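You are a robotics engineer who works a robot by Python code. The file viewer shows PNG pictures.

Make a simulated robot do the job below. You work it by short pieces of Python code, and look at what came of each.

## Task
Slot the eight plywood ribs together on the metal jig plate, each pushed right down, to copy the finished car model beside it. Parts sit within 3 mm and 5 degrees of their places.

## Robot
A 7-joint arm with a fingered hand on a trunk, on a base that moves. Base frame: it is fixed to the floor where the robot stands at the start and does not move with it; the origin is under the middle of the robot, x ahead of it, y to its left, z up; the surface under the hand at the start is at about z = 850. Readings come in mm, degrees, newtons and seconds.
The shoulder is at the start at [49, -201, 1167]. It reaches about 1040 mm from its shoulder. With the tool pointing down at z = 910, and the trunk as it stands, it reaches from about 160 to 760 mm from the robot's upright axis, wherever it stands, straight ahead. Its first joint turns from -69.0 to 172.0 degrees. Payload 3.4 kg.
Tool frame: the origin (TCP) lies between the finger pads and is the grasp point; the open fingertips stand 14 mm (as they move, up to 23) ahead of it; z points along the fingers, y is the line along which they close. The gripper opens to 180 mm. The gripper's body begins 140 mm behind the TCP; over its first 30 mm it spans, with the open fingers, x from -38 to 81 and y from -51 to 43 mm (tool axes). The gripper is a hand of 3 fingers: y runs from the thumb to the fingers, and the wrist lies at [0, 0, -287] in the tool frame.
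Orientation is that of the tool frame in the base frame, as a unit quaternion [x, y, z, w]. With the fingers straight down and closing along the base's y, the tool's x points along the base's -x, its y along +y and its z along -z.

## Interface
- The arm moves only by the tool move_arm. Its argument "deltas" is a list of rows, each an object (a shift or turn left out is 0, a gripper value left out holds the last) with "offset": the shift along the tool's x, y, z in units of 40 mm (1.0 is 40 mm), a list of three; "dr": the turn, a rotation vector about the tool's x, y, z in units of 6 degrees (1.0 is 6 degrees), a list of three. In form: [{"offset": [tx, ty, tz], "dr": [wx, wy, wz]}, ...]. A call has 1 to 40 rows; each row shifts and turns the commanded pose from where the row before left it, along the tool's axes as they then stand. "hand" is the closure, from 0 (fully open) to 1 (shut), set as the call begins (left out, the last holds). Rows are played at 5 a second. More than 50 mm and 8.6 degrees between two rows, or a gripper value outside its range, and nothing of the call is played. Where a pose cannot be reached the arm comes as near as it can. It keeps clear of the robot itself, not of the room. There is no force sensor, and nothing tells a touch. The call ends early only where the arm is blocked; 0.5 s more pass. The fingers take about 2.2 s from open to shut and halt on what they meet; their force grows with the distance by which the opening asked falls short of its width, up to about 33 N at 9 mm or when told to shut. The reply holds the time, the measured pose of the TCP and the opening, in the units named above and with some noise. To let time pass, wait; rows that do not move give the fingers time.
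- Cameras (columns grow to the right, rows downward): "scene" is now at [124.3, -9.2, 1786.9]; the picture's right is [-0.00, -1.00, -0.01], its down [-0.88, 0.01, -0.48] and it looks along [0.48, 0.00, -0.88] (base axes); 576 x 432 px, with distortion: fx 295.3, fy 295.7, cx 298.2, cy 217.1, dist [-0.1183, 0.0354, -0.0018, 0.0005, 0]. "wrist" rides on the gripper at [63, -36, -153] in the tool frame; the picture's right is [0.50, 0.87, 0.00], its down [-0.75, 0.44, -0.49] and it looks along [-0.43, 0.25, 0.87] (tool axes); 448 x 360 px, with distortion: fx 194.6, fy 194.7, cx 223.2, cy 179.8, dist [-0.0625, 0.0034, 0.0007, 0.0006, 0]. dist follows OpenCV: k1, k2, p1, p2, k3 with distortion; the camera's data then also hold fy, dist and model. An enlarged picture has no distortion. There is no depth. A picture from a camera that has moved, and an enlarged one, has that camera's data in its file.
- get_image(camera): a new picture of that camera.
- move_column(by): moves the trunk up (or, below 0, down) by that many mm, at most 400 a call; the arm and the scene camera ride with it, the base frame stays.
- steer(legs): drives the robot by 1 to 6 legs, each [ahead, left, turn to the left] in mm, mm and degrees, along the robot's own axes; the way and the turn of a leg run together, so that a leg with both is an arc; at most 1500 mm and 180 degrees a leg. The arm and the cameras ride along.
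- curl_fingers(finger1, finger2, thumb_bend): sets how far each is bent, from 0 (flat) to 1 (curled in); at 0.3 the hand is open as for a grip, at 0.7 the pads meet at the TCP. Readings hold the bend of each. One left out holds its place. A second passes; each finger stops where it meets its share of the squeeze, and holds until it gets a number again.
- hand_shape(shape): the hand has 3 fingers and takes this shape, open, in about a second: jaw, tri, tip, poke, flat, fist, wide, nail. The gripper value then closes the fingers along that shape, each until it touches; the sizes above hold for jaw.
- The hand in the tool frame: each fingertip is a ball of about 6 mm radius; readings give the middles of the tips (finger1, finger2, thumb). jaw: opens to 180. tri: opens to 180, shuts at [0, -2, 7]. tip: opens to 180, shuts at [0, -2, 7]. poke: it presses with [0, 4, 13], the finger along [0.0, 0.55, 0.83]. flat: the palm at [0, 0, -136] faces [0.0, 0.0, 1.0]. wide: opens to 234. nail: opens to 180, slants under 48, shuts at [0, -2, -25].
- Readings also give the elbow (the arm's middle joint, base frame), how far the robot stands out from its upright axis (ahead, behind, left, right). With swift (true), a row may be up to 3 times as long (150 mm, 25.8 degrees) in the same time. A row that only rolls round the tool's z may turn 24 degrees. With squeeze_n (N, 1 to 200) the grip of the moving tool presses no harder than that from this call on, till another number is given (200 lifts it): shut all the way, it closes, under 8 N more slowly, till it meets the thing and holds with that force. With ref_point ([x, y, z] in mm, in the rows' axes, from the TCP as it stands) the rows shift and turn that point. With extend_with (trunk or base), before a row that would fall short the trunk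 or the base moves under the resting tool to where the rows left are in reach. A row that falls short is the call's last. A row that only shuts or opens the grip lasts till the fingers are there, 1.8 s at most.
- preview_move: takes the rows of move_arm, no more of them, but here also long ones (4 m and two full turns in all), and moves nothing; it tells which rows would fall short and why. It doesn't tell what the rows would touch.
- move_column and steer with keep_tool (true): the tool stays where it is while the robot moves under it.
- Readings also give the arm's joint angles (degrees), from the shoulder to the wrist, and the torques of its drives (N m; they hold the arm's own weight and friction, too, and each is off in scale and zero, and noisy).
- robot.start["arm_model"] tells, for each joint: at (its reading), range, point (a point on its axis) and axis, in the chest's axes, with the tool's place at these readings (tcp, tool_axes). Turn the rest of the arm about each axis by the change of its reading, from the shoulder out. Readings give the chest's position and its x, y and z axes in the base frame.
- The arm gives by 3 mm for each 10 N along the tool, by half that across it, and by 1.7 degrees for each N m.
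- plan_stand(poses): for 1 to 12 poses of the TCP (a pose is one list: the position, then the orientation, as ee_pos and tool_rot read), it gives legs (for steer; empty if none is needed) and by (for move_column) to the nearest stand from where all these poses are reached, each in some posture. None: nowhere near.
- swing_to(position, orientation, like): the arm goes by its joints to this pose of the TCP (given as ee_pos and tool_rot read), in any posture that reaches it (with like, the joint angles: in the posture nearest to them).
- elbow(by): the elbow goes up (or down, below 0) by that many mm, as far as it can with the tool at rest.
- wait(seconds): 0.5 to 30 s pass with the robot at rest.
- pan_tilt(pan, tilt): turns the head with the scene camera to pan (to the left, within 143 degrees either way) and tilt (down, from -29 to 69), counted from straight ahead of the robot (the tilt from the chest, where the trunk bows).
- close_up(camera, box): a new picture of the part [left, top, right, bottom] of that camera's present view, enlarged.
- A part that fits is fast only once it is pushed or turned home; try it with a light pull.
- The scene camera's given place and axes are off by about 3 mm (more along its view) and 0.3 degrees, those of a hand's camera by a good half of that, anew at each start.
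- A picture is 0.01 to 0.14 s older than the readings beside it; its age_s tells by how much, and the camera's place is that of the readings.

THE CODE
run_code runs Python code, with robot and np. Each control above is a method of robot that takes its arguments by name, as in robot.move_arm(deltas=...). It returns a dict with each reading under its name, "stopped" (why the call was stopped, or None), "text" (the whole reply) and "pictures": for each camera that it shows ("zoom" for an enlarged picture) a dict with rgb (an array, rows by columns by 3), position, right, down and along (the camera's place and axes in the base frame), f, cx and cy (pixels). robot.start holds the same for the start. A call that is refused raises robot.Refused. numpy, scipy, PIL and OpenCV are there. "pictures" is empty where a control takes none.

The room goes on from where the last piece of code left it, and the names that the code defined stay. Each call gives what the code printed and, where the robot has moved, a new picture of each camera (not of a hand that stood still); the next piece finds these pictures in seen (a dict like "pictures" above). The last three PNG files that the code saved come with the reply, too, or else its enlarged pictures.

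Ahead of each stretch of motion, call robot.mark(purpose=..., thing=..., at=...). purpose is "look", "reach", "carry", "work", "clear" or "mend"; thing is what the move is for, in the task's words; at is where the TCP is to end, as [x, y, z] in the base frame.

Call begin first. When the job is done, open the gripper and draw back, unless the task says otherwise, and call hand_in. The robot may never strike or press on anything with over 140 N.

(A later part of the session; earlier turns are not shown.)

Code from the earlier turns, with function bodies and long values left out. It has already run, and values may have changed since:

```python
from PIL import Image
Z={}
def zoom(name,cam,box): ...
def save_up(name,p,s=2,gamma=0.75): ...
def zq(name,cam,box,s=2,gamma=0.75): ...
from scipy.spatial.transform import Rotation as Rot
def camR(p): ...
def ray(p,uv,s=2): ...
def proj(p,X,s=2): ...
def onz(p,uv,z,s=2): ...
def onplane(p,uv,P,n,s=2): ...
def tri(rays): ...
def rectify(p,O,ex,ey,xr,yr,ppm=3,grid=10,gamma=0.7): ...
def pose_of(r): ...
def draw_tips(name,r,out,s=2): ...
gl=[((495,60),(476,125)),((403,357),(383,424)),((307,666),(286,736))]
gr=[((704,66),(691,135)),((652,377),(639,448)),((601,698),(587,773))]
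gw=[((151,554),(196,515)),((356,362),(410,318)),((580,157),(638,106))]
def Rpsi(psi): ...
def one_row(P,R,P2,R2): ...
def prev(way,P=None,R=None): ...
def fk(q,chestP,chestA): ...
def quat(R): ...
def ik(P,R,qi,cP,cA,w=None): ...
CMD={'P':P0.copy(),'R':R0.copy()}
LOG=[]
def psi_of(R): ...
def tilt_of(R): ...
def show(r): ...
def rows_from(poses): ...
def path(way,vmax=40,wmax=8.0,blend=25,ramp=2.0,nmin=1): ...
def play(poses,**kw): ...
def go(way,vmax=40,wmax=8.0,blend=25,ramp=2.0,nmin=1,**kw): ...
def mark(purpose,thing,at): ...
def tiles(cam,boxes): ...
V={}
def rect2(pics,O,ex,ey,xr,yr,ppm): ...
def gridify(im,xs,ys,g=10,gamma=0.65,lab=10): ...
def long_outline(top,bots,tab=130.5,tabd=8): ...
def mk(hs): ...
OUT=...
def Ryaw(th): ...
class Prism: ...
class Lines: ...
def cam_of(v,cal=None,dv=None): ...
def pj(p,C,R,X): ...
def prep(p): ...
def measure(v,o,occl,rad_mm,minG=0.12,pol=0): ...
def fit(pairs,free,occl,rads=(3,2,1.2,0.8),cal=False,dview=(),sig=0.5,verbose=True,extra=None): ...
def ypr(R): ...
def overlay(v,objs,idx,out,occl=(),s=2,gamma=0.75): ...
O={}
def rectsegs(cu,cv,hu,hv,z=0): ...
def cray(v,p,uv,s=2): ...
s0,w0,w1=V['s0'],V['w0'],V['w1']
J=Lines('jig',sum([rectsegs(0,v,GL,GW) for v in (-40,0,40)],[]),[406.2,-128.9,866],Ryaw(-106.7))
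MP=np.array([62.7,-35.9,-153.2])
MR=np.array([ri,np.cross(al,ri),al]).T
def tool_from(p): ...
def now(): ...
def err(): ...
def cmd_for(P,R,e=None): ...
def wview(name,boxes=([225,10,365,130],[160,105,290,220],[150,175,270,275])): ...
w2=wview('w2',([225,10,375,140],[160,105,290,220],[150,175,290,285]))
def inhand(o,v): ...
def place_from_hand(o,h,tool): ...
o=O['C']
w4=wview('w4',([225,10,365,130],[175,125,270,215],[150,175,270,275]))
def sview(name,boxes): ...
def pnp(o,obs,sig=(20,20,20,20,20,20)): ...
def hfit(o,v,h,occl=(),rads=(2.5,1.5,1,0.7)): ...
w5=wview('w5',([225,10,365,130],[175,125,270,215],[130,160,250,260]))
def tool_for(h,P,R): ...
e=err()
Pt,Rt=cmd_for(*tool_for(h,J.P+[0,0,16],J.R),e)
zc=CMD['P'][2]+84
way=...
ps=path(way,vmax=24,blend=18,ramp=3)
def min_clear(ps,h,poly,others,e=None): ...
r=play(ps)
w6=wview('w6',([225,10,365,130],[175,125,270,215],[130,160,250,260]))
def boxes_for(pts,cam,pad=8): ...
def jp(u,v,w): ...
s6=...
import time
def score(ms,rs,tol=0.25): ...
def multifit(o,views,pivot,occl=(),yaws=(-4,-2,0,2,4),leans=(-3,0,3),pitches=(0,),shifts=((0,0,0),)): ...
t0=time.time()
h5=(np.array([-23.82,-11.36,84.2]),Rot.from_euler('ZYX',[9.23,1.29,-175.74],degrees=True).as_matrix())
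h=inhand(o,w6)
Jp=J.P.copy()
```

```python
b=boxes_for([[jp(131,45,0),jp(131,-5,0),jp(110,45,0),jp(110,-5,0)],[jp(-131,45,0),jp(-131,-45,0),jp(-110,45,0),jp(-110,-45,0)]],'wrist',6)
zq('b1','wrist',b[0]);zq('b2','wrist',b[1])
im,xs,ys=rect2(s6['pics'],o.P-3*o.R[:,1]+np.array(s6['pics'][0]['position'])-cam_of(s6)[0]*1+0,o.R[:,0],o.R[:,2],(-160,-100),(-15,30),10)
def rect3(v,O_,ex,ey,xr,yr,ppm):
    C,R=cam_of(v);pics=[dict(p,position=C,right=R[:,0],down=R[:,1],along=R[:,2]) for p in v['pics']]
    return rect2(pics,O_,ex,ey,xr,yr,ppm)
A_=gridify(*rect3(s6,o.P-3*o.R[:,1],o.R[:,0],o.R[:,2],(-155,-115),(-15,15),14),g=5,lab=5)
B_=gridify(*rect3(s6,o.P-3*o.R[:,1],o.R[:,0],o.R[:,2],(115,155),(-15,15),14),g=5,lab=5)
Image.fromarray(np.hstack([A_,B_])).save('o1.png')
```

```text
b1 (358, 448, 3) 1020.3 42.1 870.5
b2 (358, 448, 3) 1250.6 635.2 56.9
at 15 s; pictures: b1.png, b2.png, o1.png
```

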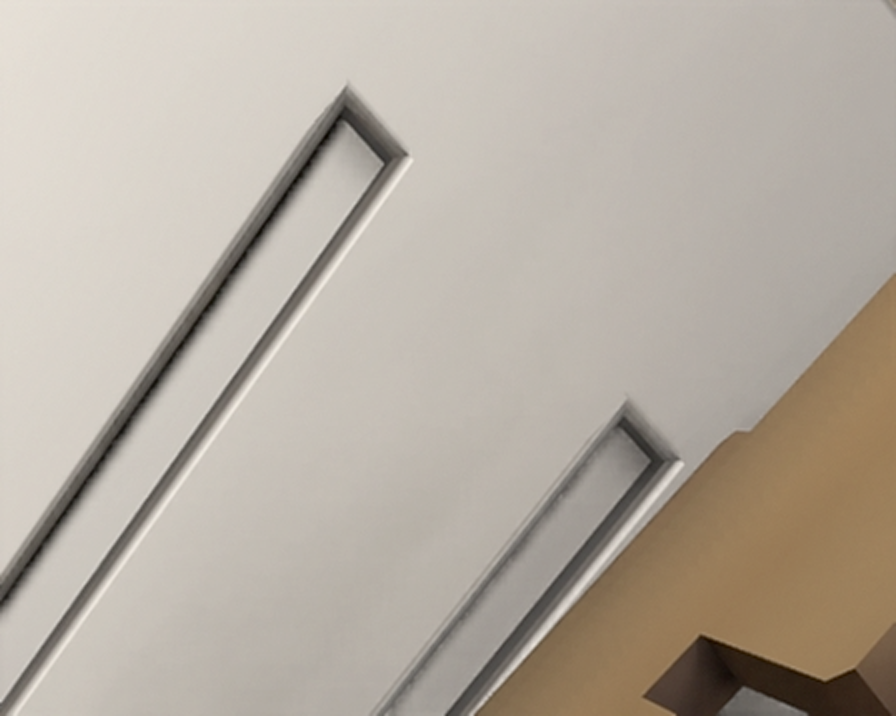

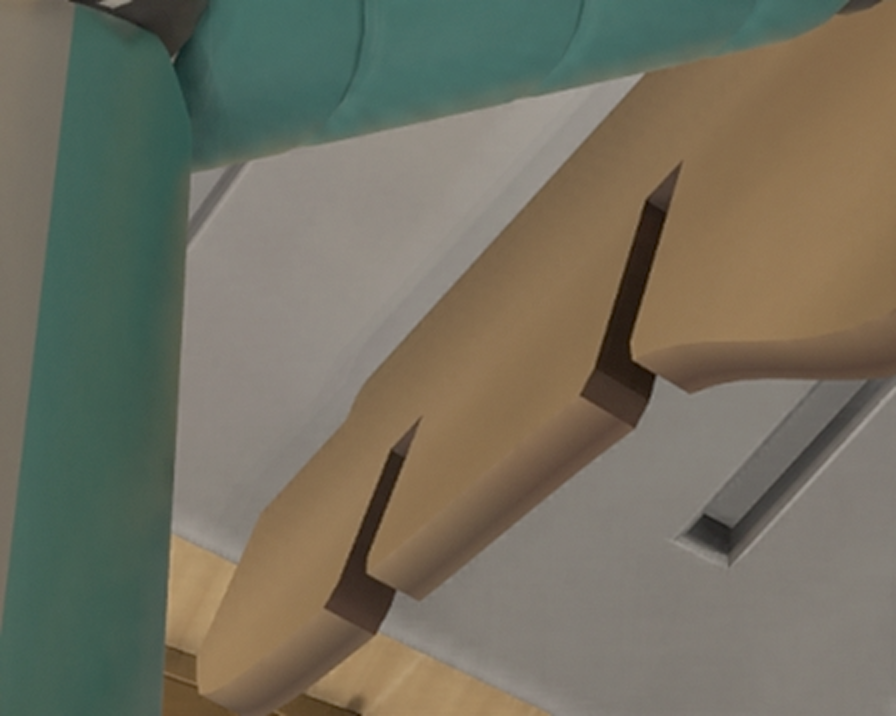

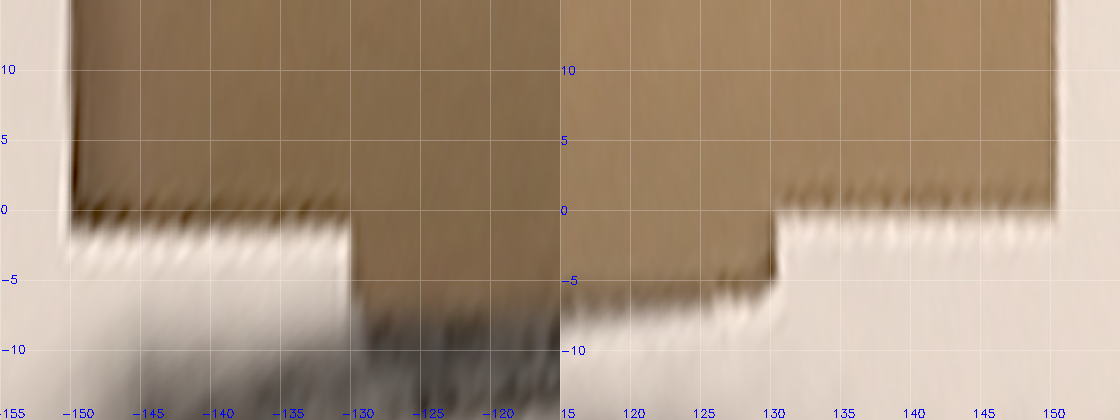

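```python
import inspect
src=inspect.getsource(fit) if False else None
_measure=measure
class Pts:
    def __init__(s,ms): s.ms=ms
def ptobs(v,o,p,uvs,Xs,w=6,s=2):
    C,R=cam_of(v);Xs=np.array(Xs,float);q=(np.array(uvs,float)+0.5)/s-0.5;dep=pj(p,C,R,Xs@o.R.T+o.P)[1];n=len(q)
    return dict(v=v,o=o,p=p,X=np.vstack([Xs,Xs]),q=np.vstack([q,q]),n=np.repeat(np.eye(2),n,0),I=np.full(2*n,-1),w=np.full(2*n,float(w)),mm=np.r_[dep,dep]/p['f'])
def measure(v,o,occl,rad_mm,minG=0.12,pol=0):
    if isinstance(o,Pts): return o.ms
    return _measure(v,o,occl,rad_mm,minG,pol)
def con(v,p,uv,z,s=2):
    C,d=cray(v,p,uv,s);return C+d*(z-C[2])/d[2]
for nm,uv in (('b1',(348,81)),('b1',(414,156)),('b1',(626,396)),('b1',(686,463)),('b2',(670,540)),('b2',(730,569))):
    print(J.R.T@(con(w6,Z[nm],uv,866)-J.P))
for k in ('side','centre'):
    p=OUT[k][:-4];OUT[k]=np.vstack([p,[(130,0),(130,-5.5),(129,-6.5),(-129,-6.5),(-130,-5.5),(-130,0)]])
for k in 'ABC': O[k].set(OUT['centre' if k=='C' else 'side'])
C0=Prism('C0',OUT['centre'],[616.78,-220.4,861.23],Rot.from_euler('ZYX',[-99.1,-0.08,0.08],degrees=True).as_matrix(),wmin=1)
C6=Prism('C6',OUT['centre'],o.P,o.R,wmin=1)
w6['pics']+=[Z['b1'],Z['b2']]+tiles('wrist',[[5,5,140,165]])
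s6['pics']+=tiles('scene',[[312,210,362,250]])
def jigpts(GL,GW):
    vs=(40,0,-40);m=[]
    m.append(ptobs(s0,J,Z['j2'],sum([list(a) for a in gl],[]),[(-GL,v+s*GW,0) for v in vs for s in (1,-1)]))
    m.append(ptobs(s0,J,Z['j3'],sum([list(a) for a in gr],[]),[(GL,v+s*GW,0) for v in vs for s in (1,-1)]))
    m.append(ptobs(w0,J,Z['wj2'],sum([list(a) for a in gw],[]),[(GL,v+s*GW,0) for v in vs for s in (1,-1)]))
    m.append(ptobs(w6,J,Z['b1'],[(348,81),(414,156),(626,396),(686,463)],[(GL,v+s*GW,0) for v in vs[:2] for s in (1,-1)]))
    m.append(ptobs(w6,J,Z['b2'],[(670,540),(730,569)],[(-GL,-40+s*GW,0) for s in (1,-1)]))
    return Pts(m)
GL,GW=131.3,4.4
Jn=Lines('jig',sum([rectsegs(0,v,GL,GW) for v in (-40,0,40)],[]),J.P,J.R);J=Jn
for v in (s0,s6): v['sig']=[.3,.3,.3,.03,.03,.03]
A,B=O['A'],O['B']
JP=jigpts(GL,GW)
prs=[(V[v],b) for v in ('s0','w0','w1','w2') for b in (A,B,C0)]+[(w6,A),(w6,B),(s6,A),(w6,C6),(s6,C6),(s0,J,-1),(s6,J,-1),(None,JP)]
w6['mask']=None;del w6['mask']
class Occ:
    """an occluder that only counts in some views"""
    def __init__(s,o,views): s.o=o;s.cs=[v['pics'][0]['position'] for v in views]
    def blocks(s,Xw,C,marg=0):
        if min(np.linalg.norm(C-c) for c in s.cs)>8 or s.o.blocks(Xw,C,-0.5).mean()>2: return np.zeros(len(Xw),bool)
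        return s.o.blocks(Xw,C,marg)
s6['mask']=lambda Xw,C:(C6.blocks(Xw,C,1.5)&(abs((Xw-C6.P)@C6.R[:,1])>3.1))|((Xw[:,2]<867)&(abs((Xw-J.P)@J.R[:,1])<10))
fr2={A:[3,3,3,1,0.1,1],B:[3,3,3,1,0.1,1],C0:[3,3,3,1,0.1,1],C6:[3]*6,J:[3,3,3,0.02,0.02,1]}
ms,rs=fit(prs,fr2,[A,B],rads=(1.2,0.8,0.6),cal=True,dview=[w0,w1,w2,w6,s6])
for m,r_ in zip(ms,rs):
    if m['I'][0]==-1: print(m['v']['name'],r_.reshape(2,-1))
```

```text
[130.46  45.11   0.  ]
[130.42  36.21   0.  ]
[130.35   5.48  -0.  ]
[130.38  -3.81  -0.  ]
[-132.08  -34.54   -0.  ]
[-131.76  -43.6    -0.  ]
s0/A n459 med0.07; s0/B n410 med0.09; s0/C0 n443 med0.13; w0/A n423 med0.09; w0/B n424 med0.11; w0/C0 n456 med0.16; w1/A n283 med0.12; w1/B n302 med0.08; w1/C0 n390 med0.10; w2/A n263 med0.15; w2/B n309 med0.08; w2/C0 n451 med0.08; w6/A n243 med0.14; w6/B n266 med0.10; s6/A n161 med0.08; w6/C6 n391 med0.06; s6/C6 n312 med0.11; s0/jig n570 med0.15; s6/jig n271 med0.15; w0/jig n12 med0.18; w6/jig n12 med0.12
A [ 528.12 -206.14  860.59] yaw,pitch,roll [-99.2    0.12   0.15] sd [0.38 0.35 1.09 0.07 0.04 0.09]
B [ 572.49 -213.49  860.67] yaw,pitch,roll [80.81  0.15 -0.16] sd [0.41 0.35 1.09 0.07 0.04 0.08]
C0 [ 616.91 -220.67  860.75] yaw,pitch,roll [-99.17  -0.1    0.14] sd [0.45 0.35 1.1  0.07 0.04 0.08]
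C6 [ 406.28 -132.79  881.3 ] yaw,pitch,roll [-109.6    -1.18   -0.13] sd [0.35 0.36 1.09 0.09 0.06 0.09]
jig [ 406.52 -129.01  865.39] yaw,pitch,roll [-106.68    0.     -0.01] sd [0.35 0.36 1.1  0.02 0.02 0.08]
CAL {'scene': array([-2.17,  0.14,  3.4 ,  0.13, -0.22, -0.02]), 'wrist': array([-0.15,  0.51, -0.38, -0.04, -0.21, -0.04])} sd [0.92 1.1  0.99 0.06 0.06 0.08 0.38 0.64 0.97 0.04 0.06 0.08]
w0 [-0.01  0.07 -0.14 -0.04 -0.03  0.05]
w1 [ 0.11 -0.47  0.26  0.04 -0.01 -0.02]
w2 [-0.31  0.17 -0.03 -0.01 -0.05  0.03]
w6 [ 0.21  0.25 -0.1  -0.    0.08 -0.06]
s6 [ 0.01  0.   -0.2   0.    0.   -0.01]
s0 [[ 0.06 -0.05  0.08 -0.    0.14  0.08]
 [-0.1  -0.17 -0.08 -0.09 -0.09 -0.14]]
s0 [[-0.09  0.15  0.01  0.18 -0.26 -0.03]
 [-0.05 -0.26 -0.09 -0.21  0.18 -0.06]]
w0 [[ 0.1   0.08  0.74 -0.14  0.7  -0.23]
 [ 0.22 -0.15  0.02 -0.02 -0.22  0.28]]
w6 [[-0.03 -0.09  0.22 -0.15]
 [ 0.1  -0.03  0.23 -0.12]]
w6 [[ 0.21 -0.2 ]
 [-0.11 -0.04]]
at 15 s; pictures: 097_zoom.png, 098_zoom.png
```

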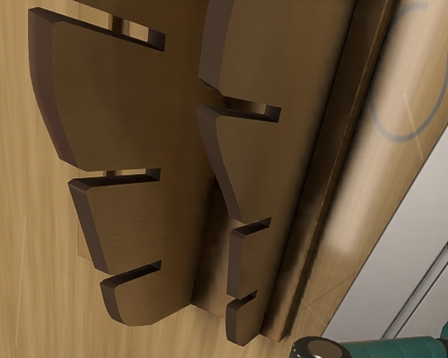

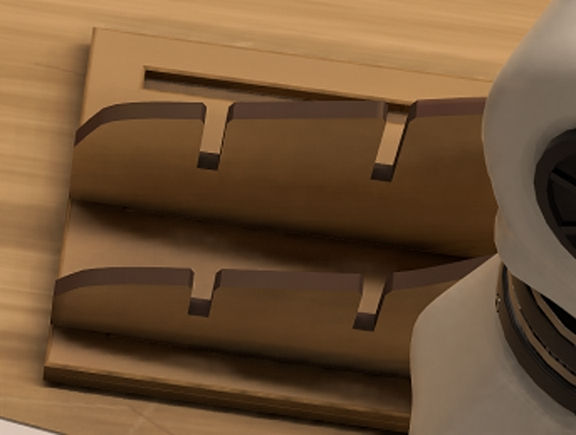

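```python
o=O['C'];o.P,o.R=C6.P.copy(),C6.R.copy();o.wmin=1
def rel(o,P,R,L=130,wb=-6.5):
    d=R.T@(o.P-P);a=ypr(R.T@o.R)
    e=[R.T@(o.P+o.R@np.array([u,0,wb])-P)-[u,0,0] for u in (-L,L)]
    print('rel',d,'ypr',a,'| bottom ends',e[0],e[1]);return d,a,e
def corr(o,P,R):
    D=R@o.R.T
    return P+D@(CMD['P']-o.P),D@CMD['R']
rel(o,J.P,J.R)
h=inhand(o,w6)
WB=([235,15,365,135],[175,120,275,215],[125,160,240,250])
def jig_boxes(vc=0): return boxes_for([[jp(-155,-48,0),jp(-155,48,0),jp(0,-48,0),jp(0,vc,115)],[jp(155,-48,0),jp(155,48,0),jp(0,-48,0),jp(0,vc,115),jp(155,vc,80)]],'scene',3)
NV=[10]
def look(o,h,statics=(),vc=0,wb=None,search=True,jigedges=True):
    NV[0]+=1;w=wview('w%d'%NV[0],WB if wb is None else wb);s=sview('s%d'%NV[0],jig_boxes(vc));s['sig']=[.3,.3,.3,.04,.04,.04];w['sig']=[.35,.35,.35,.07,.07,.07]
    place_from_hand(o,h,w['tool']);occ=[o]+list(statics)
    if search: multifit(o,[w],w['tool'][0],statics,yaws=(-3,-1.5,0,1.5,3),leans=(-2,0,2))
    s['mask']=lambda Xw,C:(Xw[:,2]<J.P[2]+0.5)&(abs((Xw-J.P)@J.R[:,1]-vc)<10)
    prs=[(w,o),(s,o)]+([(s,J,-1)] if jigedges else [])+[(v,b) for b in statics for v in (w,s)]
    fit(prs,{o:[3]*6},occ,rads=(1.2,0.8,0.6),dview=[w,s])
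    h=inhand(o,w);print('in hand',h[0],ypr(h[1]))
    return h,w,s
r=go([corr(o,J.P+[0,0,9.5],J.R)],vmax=4,wmax=1.2,nmin=3)
h,w,s=look(o,h);rel(o,J.P,J.R)
o.wmin=-99;overlay(s,[o,J],[0],'o2.png',[o]);overlay(s,[o,J],[1],'o3.png',[o]);overlay(w,[o,J],[0,2],'o1.png',[o],s=1.5);o.wmin=1
```

```text
rel [ 3.68  0.86 15.91] ypr [-2.91 -1.18 -0.12] | bottom ends [4.01 7.44 6.73] [ 3.62 -5.77 12.09]
t 16.0 stop None P [ 397.4 -154.8  960.3] psi -85.46 zaxis tilt [-3.76  3.23] | meas-cmd [-1.67  0.95  2.79] [-0.05  0.31 -0.25]
  w 7.0 tips [[-0.5, 4.5, 6.3], [-5.6, 2.3, 5.1], [-0.3, -7.1, 5.3]] q [-35.0, 134.0, 41.5, 120.6, -60.2, 67.7, 58.0] chest [32.5, -4.6, 1166.6]
scores [321, 321, 321, 321, 241, 235, 203, 177]
w11/C n378 med0.07
C [ 405.79 -128.83  874.35] yaw,pitch,roll [-106.78   -0.15   -0.22] sd [0.08 0.1  0.17 0.11 0.07 0.03]
w11/C n377 med0.07; s11/C n328 med0.10; s11/jig n295 med0.17
C [ 405.74 -128.92  874.72] yaw,pitch,roll [-106.8    -0.14   -0.2 ] sd [0.15 0.15 0.29 0.09 0.07 0.04]
w11 [ 0.14  0.12 -0.25 -0.   -0.01  0.01]
s11 [ 0.01  0.03 -0.03 -0.    0.   -0.02]
in hand [-22.47 -12.15  84.48] [  12.4     1.9  -175.79]
rel [ 0.13 -0.78  9.33] ypr [-0.12 -0.14 -0.19] | bottom ends [ 0.15 -0.53  2.51] [ 0.15 -1.06  3.16]
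at 16 s; pictures: scene, wrist, o2.png, o3.png, o1.png
```

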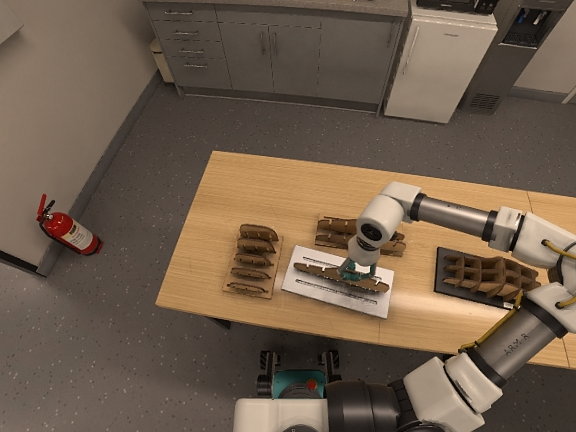

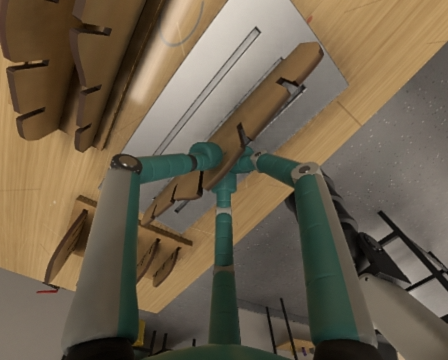

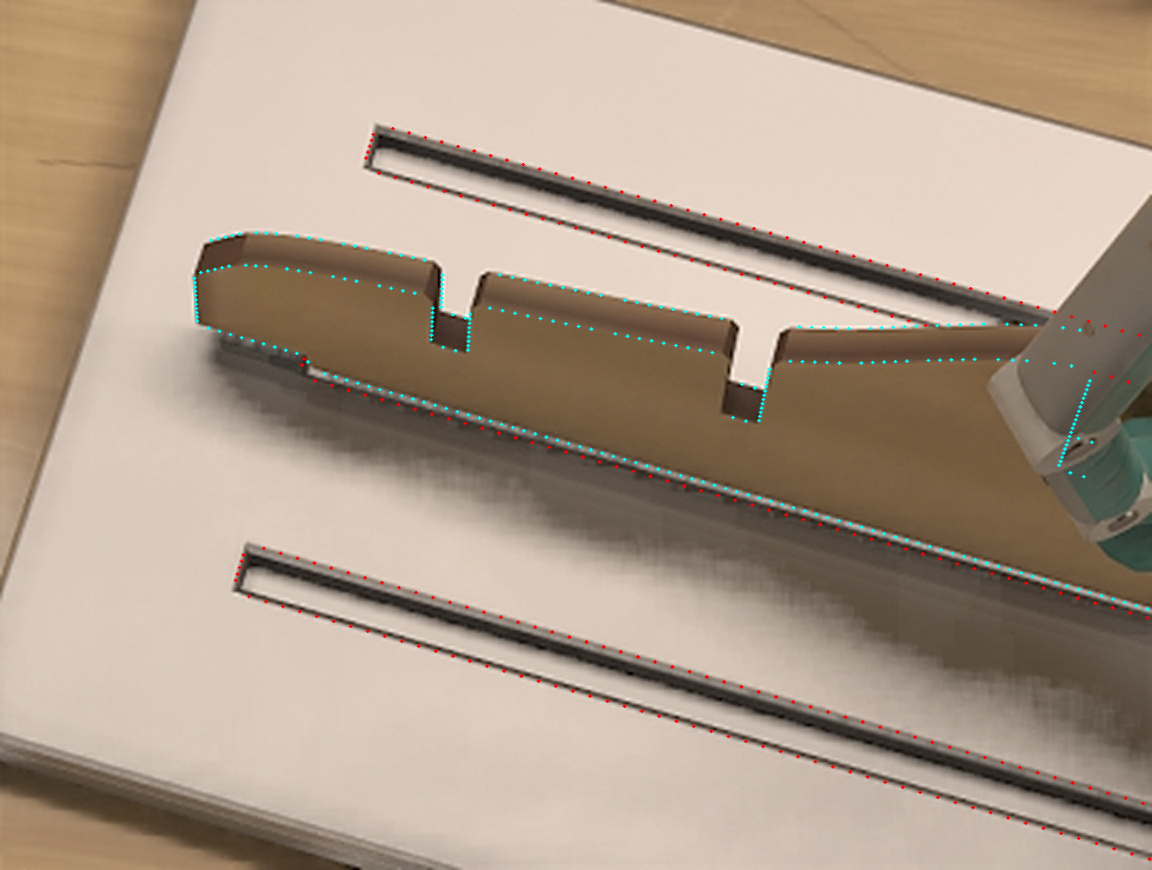

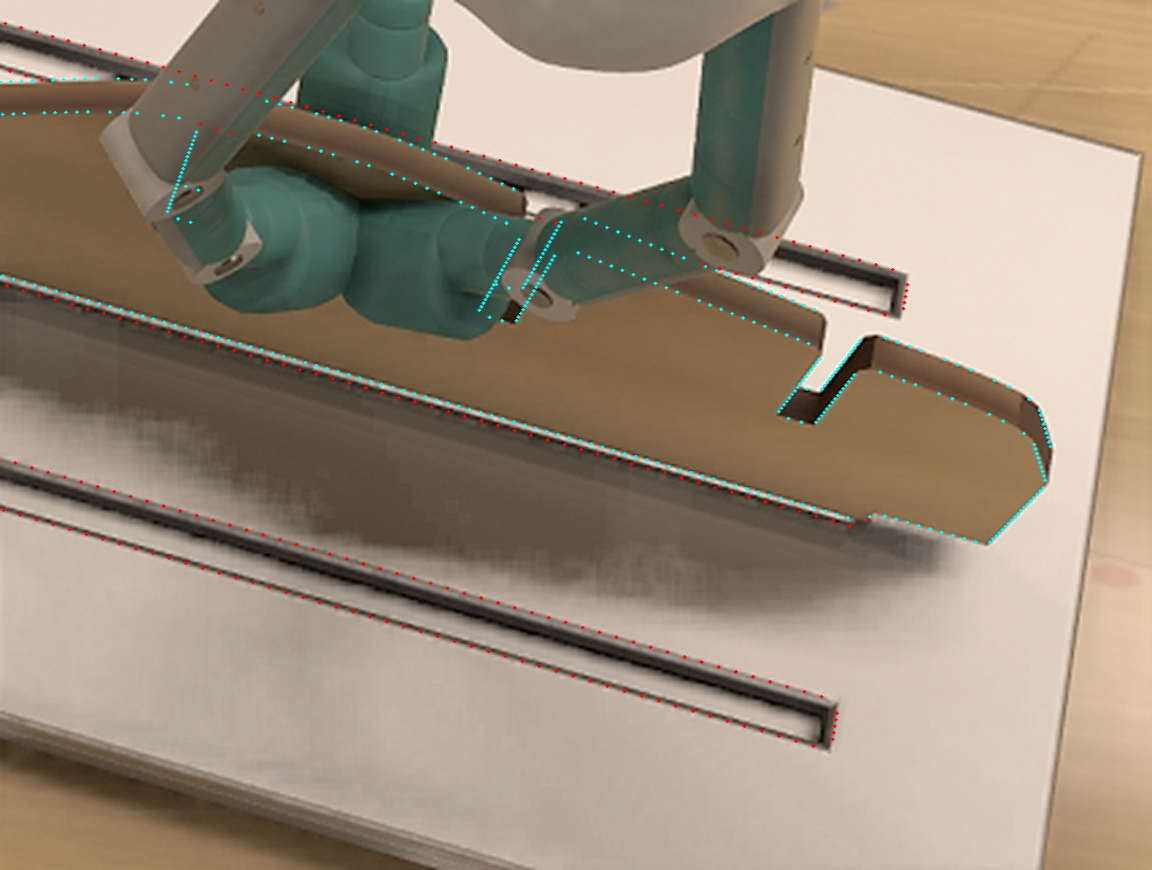

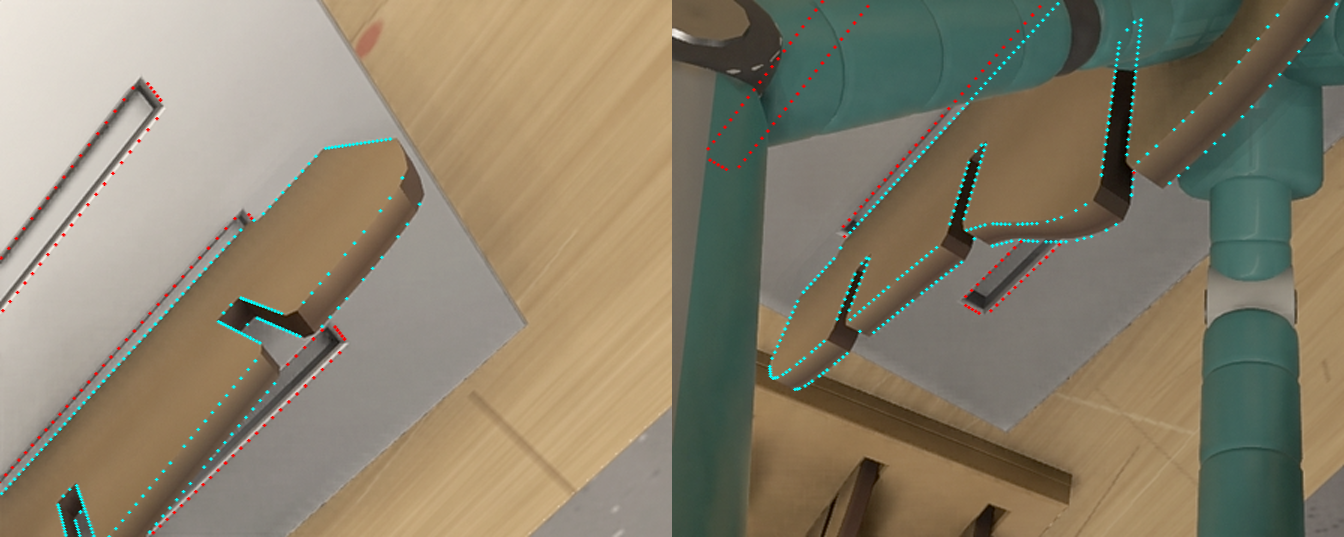

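```python
Pa,Ra=corr(o,J.P+[0,0,8.0],J.R)
r=play([(Pa,Ra)]+[(Pa-[0,0,z],Ra) for z in (1,3,5,7,9)])
h,w,s=look(o,h);rel(o,J.P,J.R)
o.wmin=-99;overlay(s,[o,J],[0],'o2.png',[o]);overlay(w,[o,J],[0,2],'o1.png',[o],s=1.5);o.wmin=1
```

```text
t 17.5 stop None P [ 397.5 -155.8  949.5] psi -85.46 zaxis tilt [-3.36  3.13] | meas-cmd [-2.08  0.18  2.39] [-0.22  0.13 -0.37]
  w 7.0 tips [[-0.5, 4.5, 6.3], [-5.6, 2.3, 5.1], [-0.3, -7.1, 5.3]] q [-37.3, 133.6, 42.2, 120.8, -62.4, 66.8, 59.1] chest [32.0, -4.2, 1169.4]
scores [323, 323, 323, 323, 323, 212, 192, 178]
w12/C n383 med0.07
C [ 406.82 -128.25  865.26] yaw,pitch,roll [-106.73   -0.     -0.23] sd [0.08 0.1  0.17 0.11 0.07 0.03]
w12/C n383 med0.08; s12/C n318 med0.10; s12/jig n301 med0.14
C [ 406.73 -129.05  865.08] yaw,pitch,roll [-106.71   -0.06   -0.14] sd [0.15 0.15 0.29 0.09 0.07 0.04]
w12 [ 0.36 -0.31 -0.2   0.07  0.03  0.  ]
s12 [-0.03 -0.06 -0.07  0.01  0.    0.03]
in hand [-21.73 -11.64  85.1 ] [  12.33    2.12 -176.07]
rel [-0.03  0.21 -0.31] ypr [-0.03 -0.06 -0.12] | bottom ends [-0.02  0.26 -6.94] [-0.02  0.13 -6.67]
at 18 s; pictures: scene, wrist, o2.png, o1.png
```

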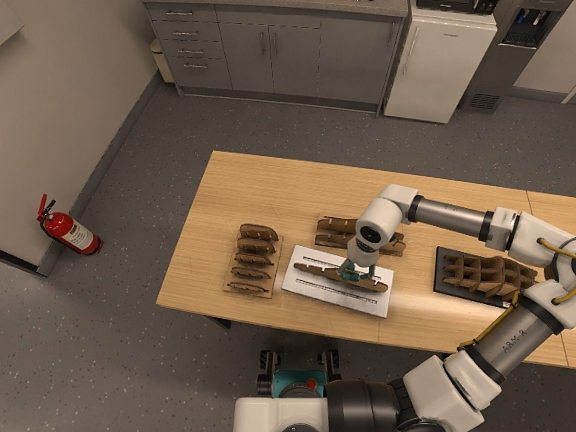

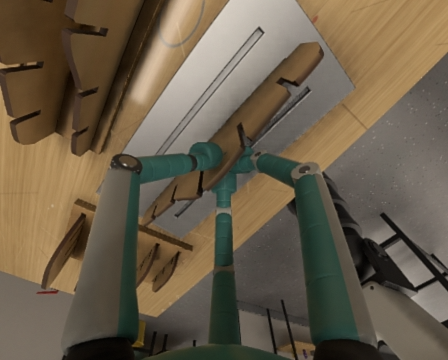

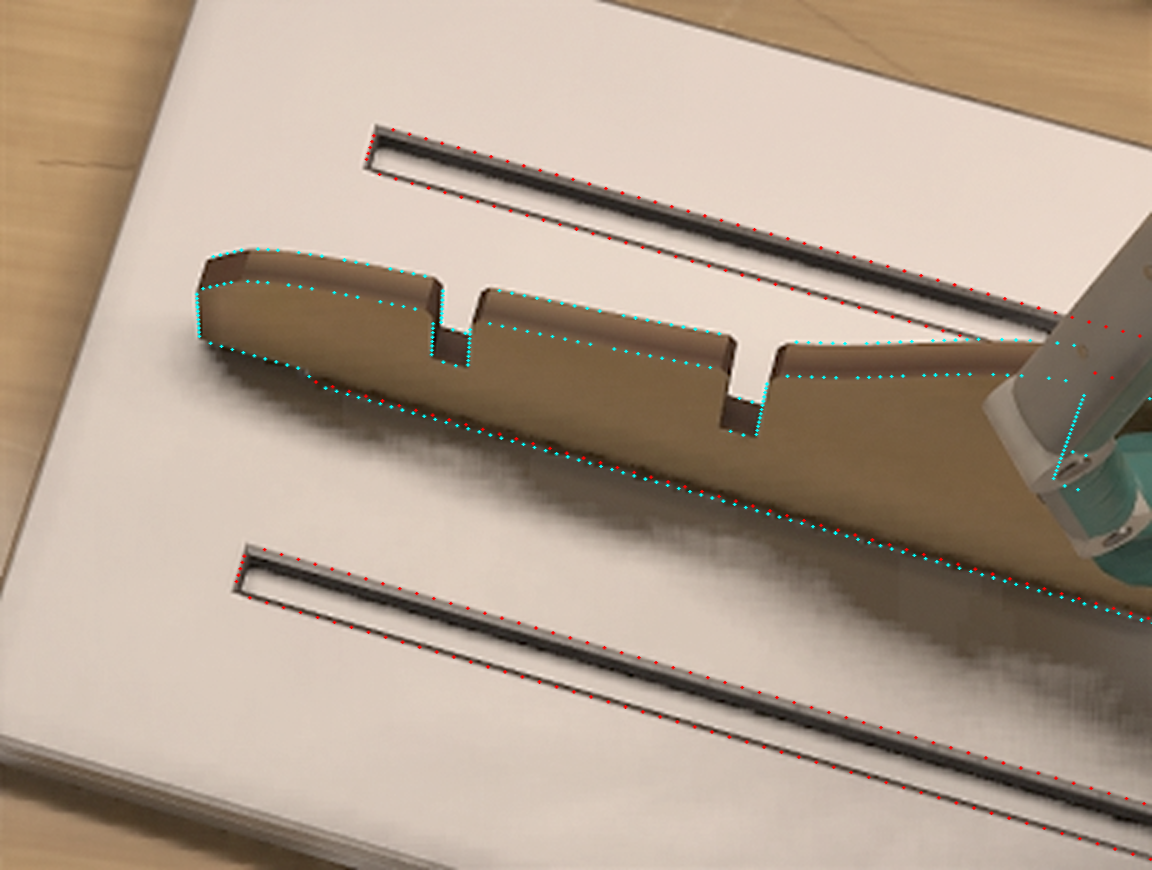

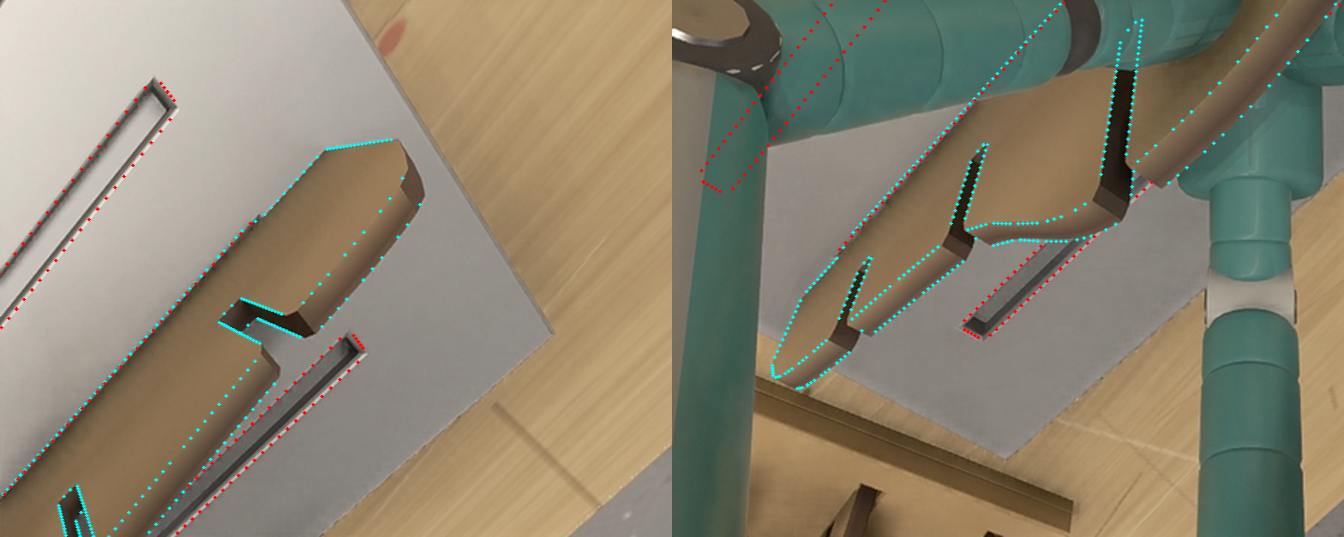

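```python
def tool_of(v):
    C,R=cam_of(v,cal=np.zeros(6));Rt=R@MR.T;return C-Rt@MP,Rt
def inhand(o,v):
    P,R=tool_of(v);return R.T@(o.P-P),R.T@o.R
h=inhand(o,w)
mark('work','press tall long rib home',CMD['P']-[0,0,3])
r=play([(CMD['P']-[0,0,z],CMD['R']) for z in (1.5,3,3)]);print(r['joint torques'],LOG[-2]['joint torques'])
h,w,s=look(o,h,search=False);rel(o,J.P,J.R)
mark('clear','tall long rib (centre)',CMD['P']+[0,0,60])
r=play([(CMD['P']+[0,0,z],CMD['R']) for z in (1.5,3,3,3)],hand=0.76)
h,w,s=look(o,h,search=False);rel(o,J.P,J.R)
overlay(w,[o,J],[1,2],'o1.png',[o],s=1.5)
```

```text
t 18.5 stop None P [ 397.9 -155.6  949. ] psi -85.46 zaxis tilt [-3.2   3.13] | meas-cmd [-1.68  0.38  4.89] [-0.23 -0.03 -0.38]
  w 7.6 tips [[-0.5, 4.5, 6.3], [-5.7, 4.3, 4.7], [-0.3, -7.1, 5.3]] q [-37.5, 133.6, 42.2, 120.7, -62.5, 66.6, 59.0] chest [30.7, -5.5, 1170.8]
[11.88, 8.39, 8.0, -2.04, 0.27, -0.26, -0.18] [14.11, 7.37, 11.13, -2.38, 0.73, 0.01, -0.17]
w13/C n374 med0.07; s13/C n321 med0.12; s13/jig n301 med0.13
C [ 406.73 -129.16  864.99] yaw,pitch,roll [-106.72   -0.01   -0.19] sd [0.13 0.15 0.3  0.09 0.07 0.04]
w13 [-0.07  0.43  0.02 -0.05 -0.   -0.03]
s13 [0.03 0.02 0.04 0.01 0.02 0.05]
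in hand [-22.34 -11.2   84.44] [  12.33    2.13 -176.24]
rel [ 0.09  0.24 -0.39] ypr [-0.03 -0.01 -0.18] | bottom ends [ 0.09  0.3  -6.92] [ 0.09  0.15 -6.87]
t 19.9 stop None P [ 397.6 -156.7  948.9] psi -85.94 zaxis tilt [-3.28  3.36] | meas-cmd [-1.98 -0.72  1.79] [0.03 0.03 0.1 ]
  w 43.7 tips [[24.8, 13.0, 6.9], [-23.6, 14.2, 7.2], [0.0, -28.2, 6.5]] q [-37.3, 133.5, 42.1, 120.9, -62.5, 66.7, 58.6] chest [32.0, -4.4, 1170.1]
w14/C n402 med0.08; s14/C n323 med0.11; s14/jig n313 med0.09
C [ 406.78 -129.18  864.8 ] yaw,pitch,roll [-106.67    0.05    0.03] sd [0.15 0.15 0.29 0.08 0.07 0.04]
w14 [ 0.72  0.45  0.52 -0.07  0.07  0.03]
s14 [ 0.   -0.02 -0.09 -0.   -0.   -0.01]
in hand [-22.38 -12.24  84.37] [  12.83    2.09 -175.81]
rel [ 0.09  0.3  -0.59] ypr [0.01 0.04 0.04] | bottom ends [ 0.08  0.28 -6.99] [ 0.08  0.33 -7.19]
at 20 s; pictures: scene, wrist, o1.png
```

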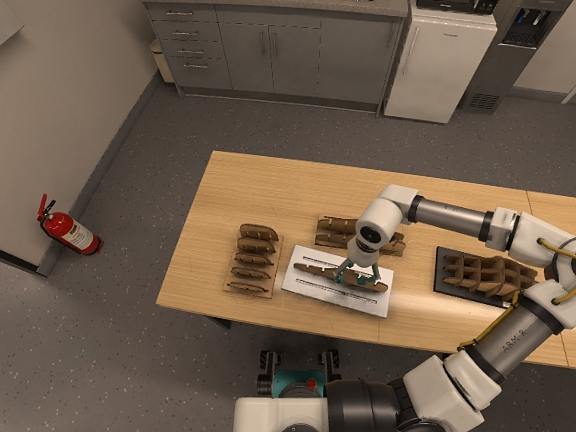

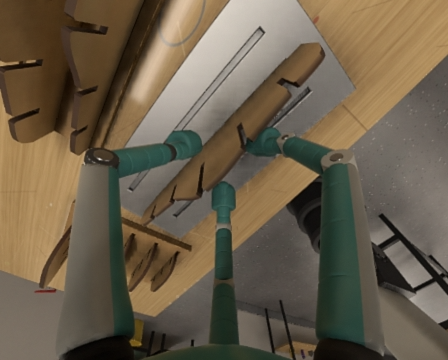

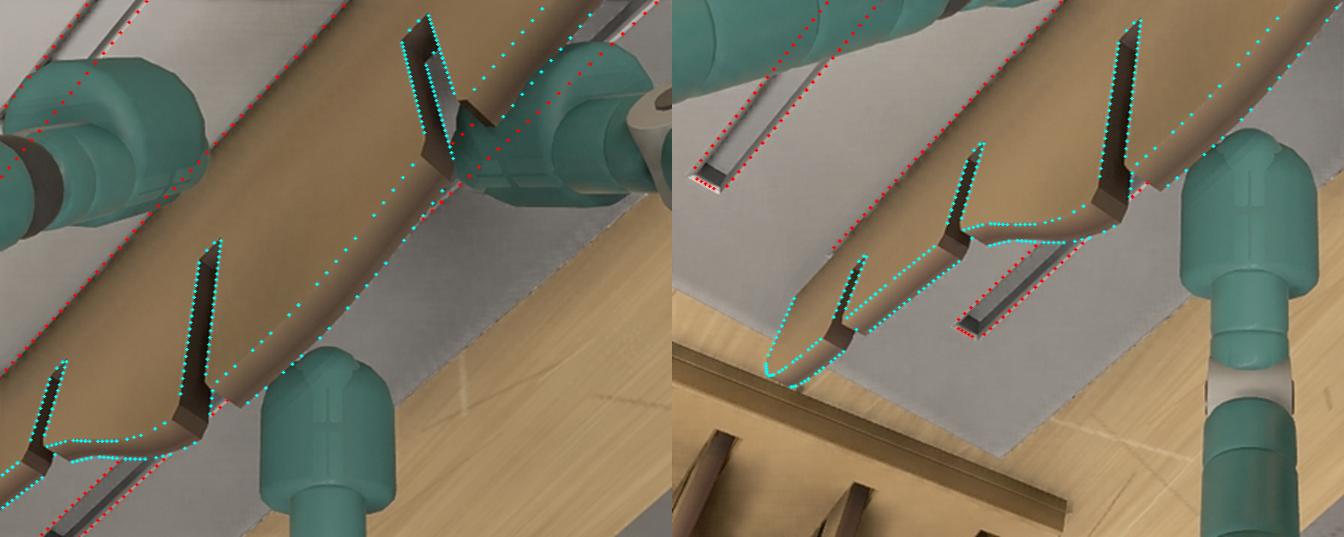

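```python
C=O['C'];C.P=J.P+J.R@np.array([0.05,0.25,-0.45]);C.R=J.R.copy()
A=O['A'];Rg=Rpsi(-80.8)
gA=A.P+27.5*A.R[:,0]+2.5*Rg[:,1];gA[2]=943.5
e=(np.array([-1.7,0.5,2.0]),Rot.from_rotvec([-0.1,0,-0.15],degrees=True).as_matrix())
Pc,Rc=cmd_for(gA,Rg,e)
ty=CMD['R'][:,1]*[1,1,0]
mark('reach','side long rib',gA)
way=[(CMD['P']+4*ty+[0,0,6],CMD['R']),(CMD['P']+5*ty+[0,0,58],CMD['R']),(Pc+[0,0,62],Rc),(Pc+[0,0,40],Rc)]
ps=path(way,vmax=28,blend=12,ramp=2.5)
print(np.array([p for p,_ in ps]))
r=play(ps)
e=err();print(e[0],Rot.from_matrix(e[1]).as_rotvec(degrees=True))
w=wview('wA0',([190,15,340,140],[160,105,290,220],[150,175,290,285]));w['sig']=[.6,.6,.6,.1,.1,.1]
_=fit([(w,A),(w,O['B']),(w,C)],{},[A,O['B'],C],rads=(1.5,1,0.7),dview=[w])
hh=inhand(A,w);print(hh[0],ypr(hh[1]))
```

```text
[[ 396.99 -155.8   951.53]
 [ 395.33 -155.68  966.88]
 [ 394.84 -155.65  992.64]
 [ 410.05 -164.99 1004.91]
 [ 432.09 -178.34 1004.64]
 [ 454.13 -191.69 1004.36]
 [ 476.16 -205.04 1004.09]
 [ 498.2  -218.39 1003.81]
 [ 519.77 -231.46 1001.07]
 [ 522.95 -233.38  986.65]
 [ 522.95 -233.38  981.5 ]]
t 22.7 stop None P [ 521.  -231.3  982.1] psi -81.08 zaxis tilt [-0.16  0.01] | meas-cmd [-1.95  2.08  0.6 ] [-0.09  0.16  0.13]
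  w 43.5 tips [[23.7, 13.9, 7.9], [-23.6, 14.2, 7.2], [0.0, -28.2, 6.5]] q [-38.1, 134.2, 40.4, 99.9, -61.3, 74.2, 45.3] chest [32.7, -6.1, 1167.9]
[-1.36  1.8   1.11] [-0.07  0.16  0.07]
wA0/A n434 med0.07; wA0/B n224 med0.11; wA0/C n196 med0.18
wA0 [ 0.19 -0.4   0.31 -0.03  0.03  0.06]
[-26.38  -3.12 121.58] [   0.17   -0.11 -179.63]
at 23 s; pictures: scene, wrist, 132_zoom.png, 133_zoom.png, 134_zoom.png
```

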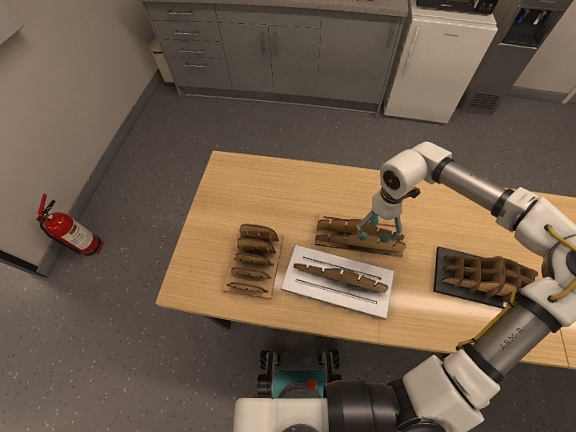

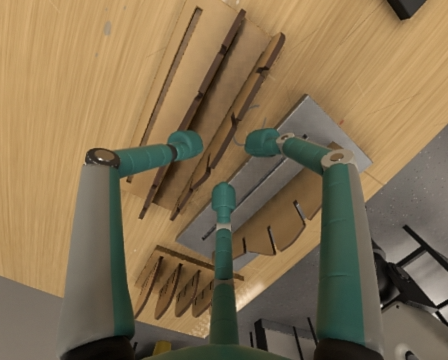

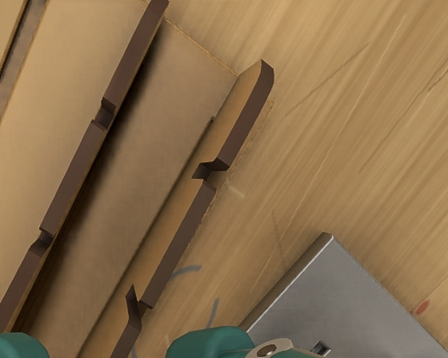

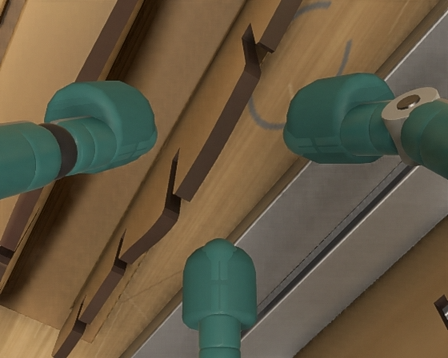

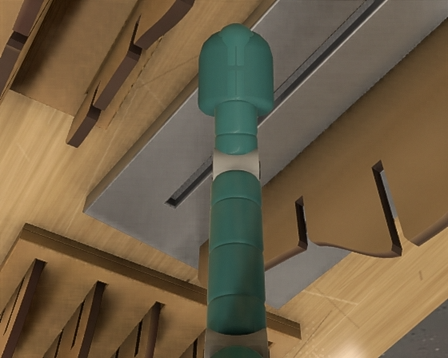

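```python
def tool_goal(o,v,u,ytool,wtcp,Rg):
    """commanded pose that puts the TCP at (u, wtcp) of the rib with the rib at tool y = ytool"""
    g=o.P+u*o.R[:,0]+wtcp*o.R[:,2]-ytool*Rg[:,1]
    P,R=tool_of(v);D=Rg@R.T
    return CMD['P']+(g-P),D@CMD['R']
Pc,Rc=tool_goal(A,w,27.5,-1.5,83,Rg)
r=go([(Pc+[0,0,24]+1.5*Rg[:,1],Rc),(Pc+[0,0,6]+1.5*Rg[:,1],Rc),(Pc,Rc)],vmax=10,blend=4,hand=0.85,squeeze_n=16);print(r['bend'])
w=wview('wA1',([225,10,375,140],[175,120,275,215],[150,175,290,285]));w['sig']=[.6,.6,.6,.1,.1,.1]
_=fit([(w,A),(w,O['B']),(w,C)],{},[A,O['B'],C],rads=(1.5,1,0.7),dview=[w])
hh=inhand(A,w);print(hh[0],ypr(hh[1]))
overlay(w,[A],[1],'o1.png')
```

```text
t 24.3 stop None P [ 522.3 -233.8  945.3] psi -81.08 zaxis tilt [-0.07  0.09] | meas-cmd [-1.29  0.97  2.45] [0.03 0.3  0.31]
  w 26.7 tips [[17.3, 10.2, 7.2], [-17.9, 10.4, 7.4], [0.6, -19.5, 7.0]] q [-40.8, 134.2, 38.7, 101.1, -63.3, 69.9, 46.1] chest [32.8, -6.1, 1167.9]
[0.64, 0.64, 0.64]
wA1/A n420 med0.06; wA1/B n89 med0.08; wA1/C n163 med0.15
wA1 [ 0.48  1.08  0.09 -0.01 -0.02 -0.04]
[-27.73  -2.13  84.32] [   0.15    0.02 -179.77]
at 24 s; pictures: scene, wrist, o1.png
```

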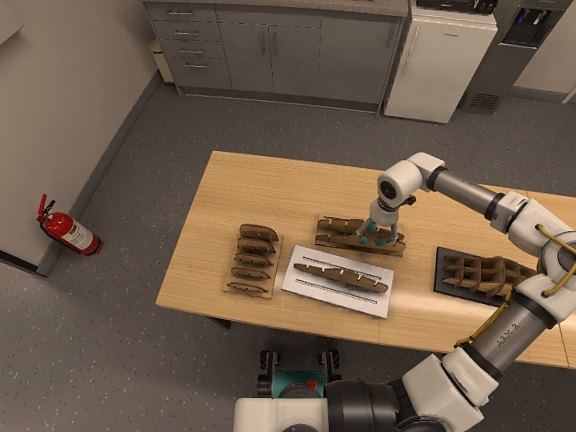

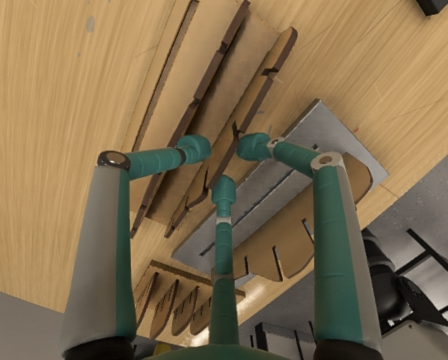

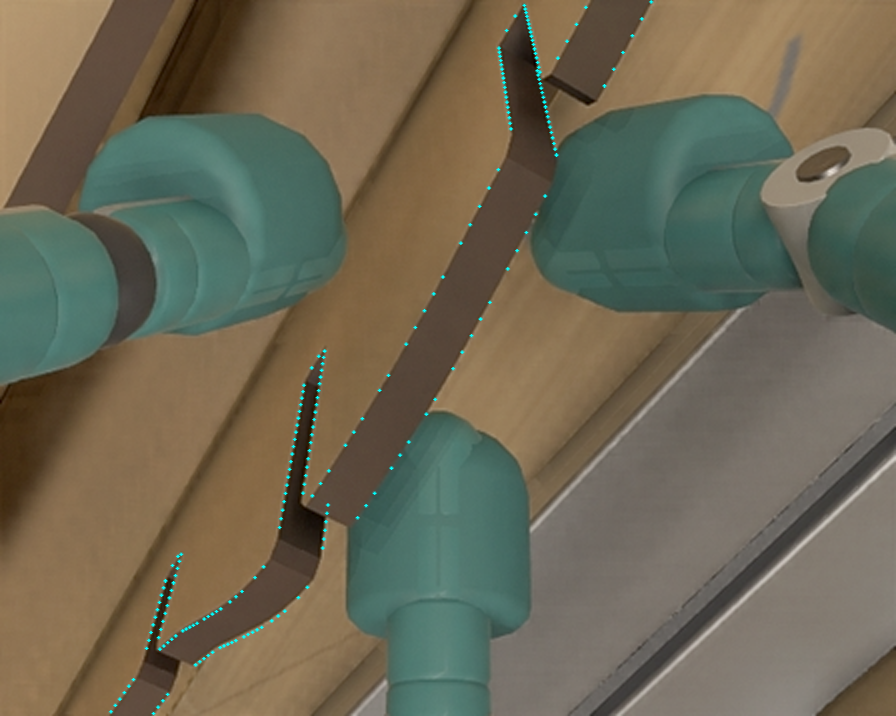

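```python
r=play([(CMD['P']-x*Rg[:,1]-[0,0,x/3],CMD['R']) for x in (1.3,2.6)])
r=robot.curl_fingers(thumb_bend=0.76);show(r);print(r['bend'],r['shape'])
w=wview('wA2',([225,10,375,140],[175,120,275,215],[150,175,290,285]));w['sig']=[.6,.6,.6,.1,.1,.1]
A0=Prism('A0',A.poly,A.P,A.R,wmin=1)
_=fit([(w,A),(w,O['B']),(w,C)],{A:[1,1,0.2,2,0.2,0.5]},[A,O['B'],C],rads=(1.5,1,0.7),dview=[w])
hh=inhand(A,w);print(hh[0],ypr(hh[1]))
overlay(w,[A],[1],'o1.png')
```

```text
t 25.1 stop None P [ 524.  -234.4  945. ] psi -81.08 zaxis tilt [-0.07  0.09] | meas-cmd [-2.15  0.79  3.01] [0.03 0.3  0.31]
  w 26.7 tips [[17.3, 10.2, 7.2], [-17.9, 10.4, 7.4], [0.6, -19.5, 7.0]] q [-41.0, 134.4, 38.7, 100.6, -63.2, 69.8, 45.8] chest [32.8, -6.1, 1167.9]
t 26.4 stop None P [ 524.1 -234.4  944.6] psi -81.08 zaxis tilt [-0.07  0.09] | meas-cmd [-2.05  0.79  2.61] [0.03 0.3  0.31]
  w 7.8 tips [[17.6, 16.7, 7.0], [-18.2, 17.1, 8.3], [0.5, 3.5, 1.7]] q [-41.1, 134.5, 38.7, 100.6, -63.2, 69.8, 45.8] chest [32.8, -6.1, 1167.9]
[0.62, 0.62, 0.76] fingers
wA2/A n125 med0.26; wA2/B n126 med0.10; wA2/C n162 med0.13
A [ 527.7  -206.1   860.57] yaw,pitch,roll [-99.21   0.11   0.31] sd [0.21 0.21 0.19 0.25 0.14 0.06]
wA2 [-0.12 -0.17  0.53  0.07  0.06 -0.03]
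[-27.49   0.91  83.51] [   0.2    -0.08 -179.55]
at 26 s; pictures: scene, wrist, o1.png
```

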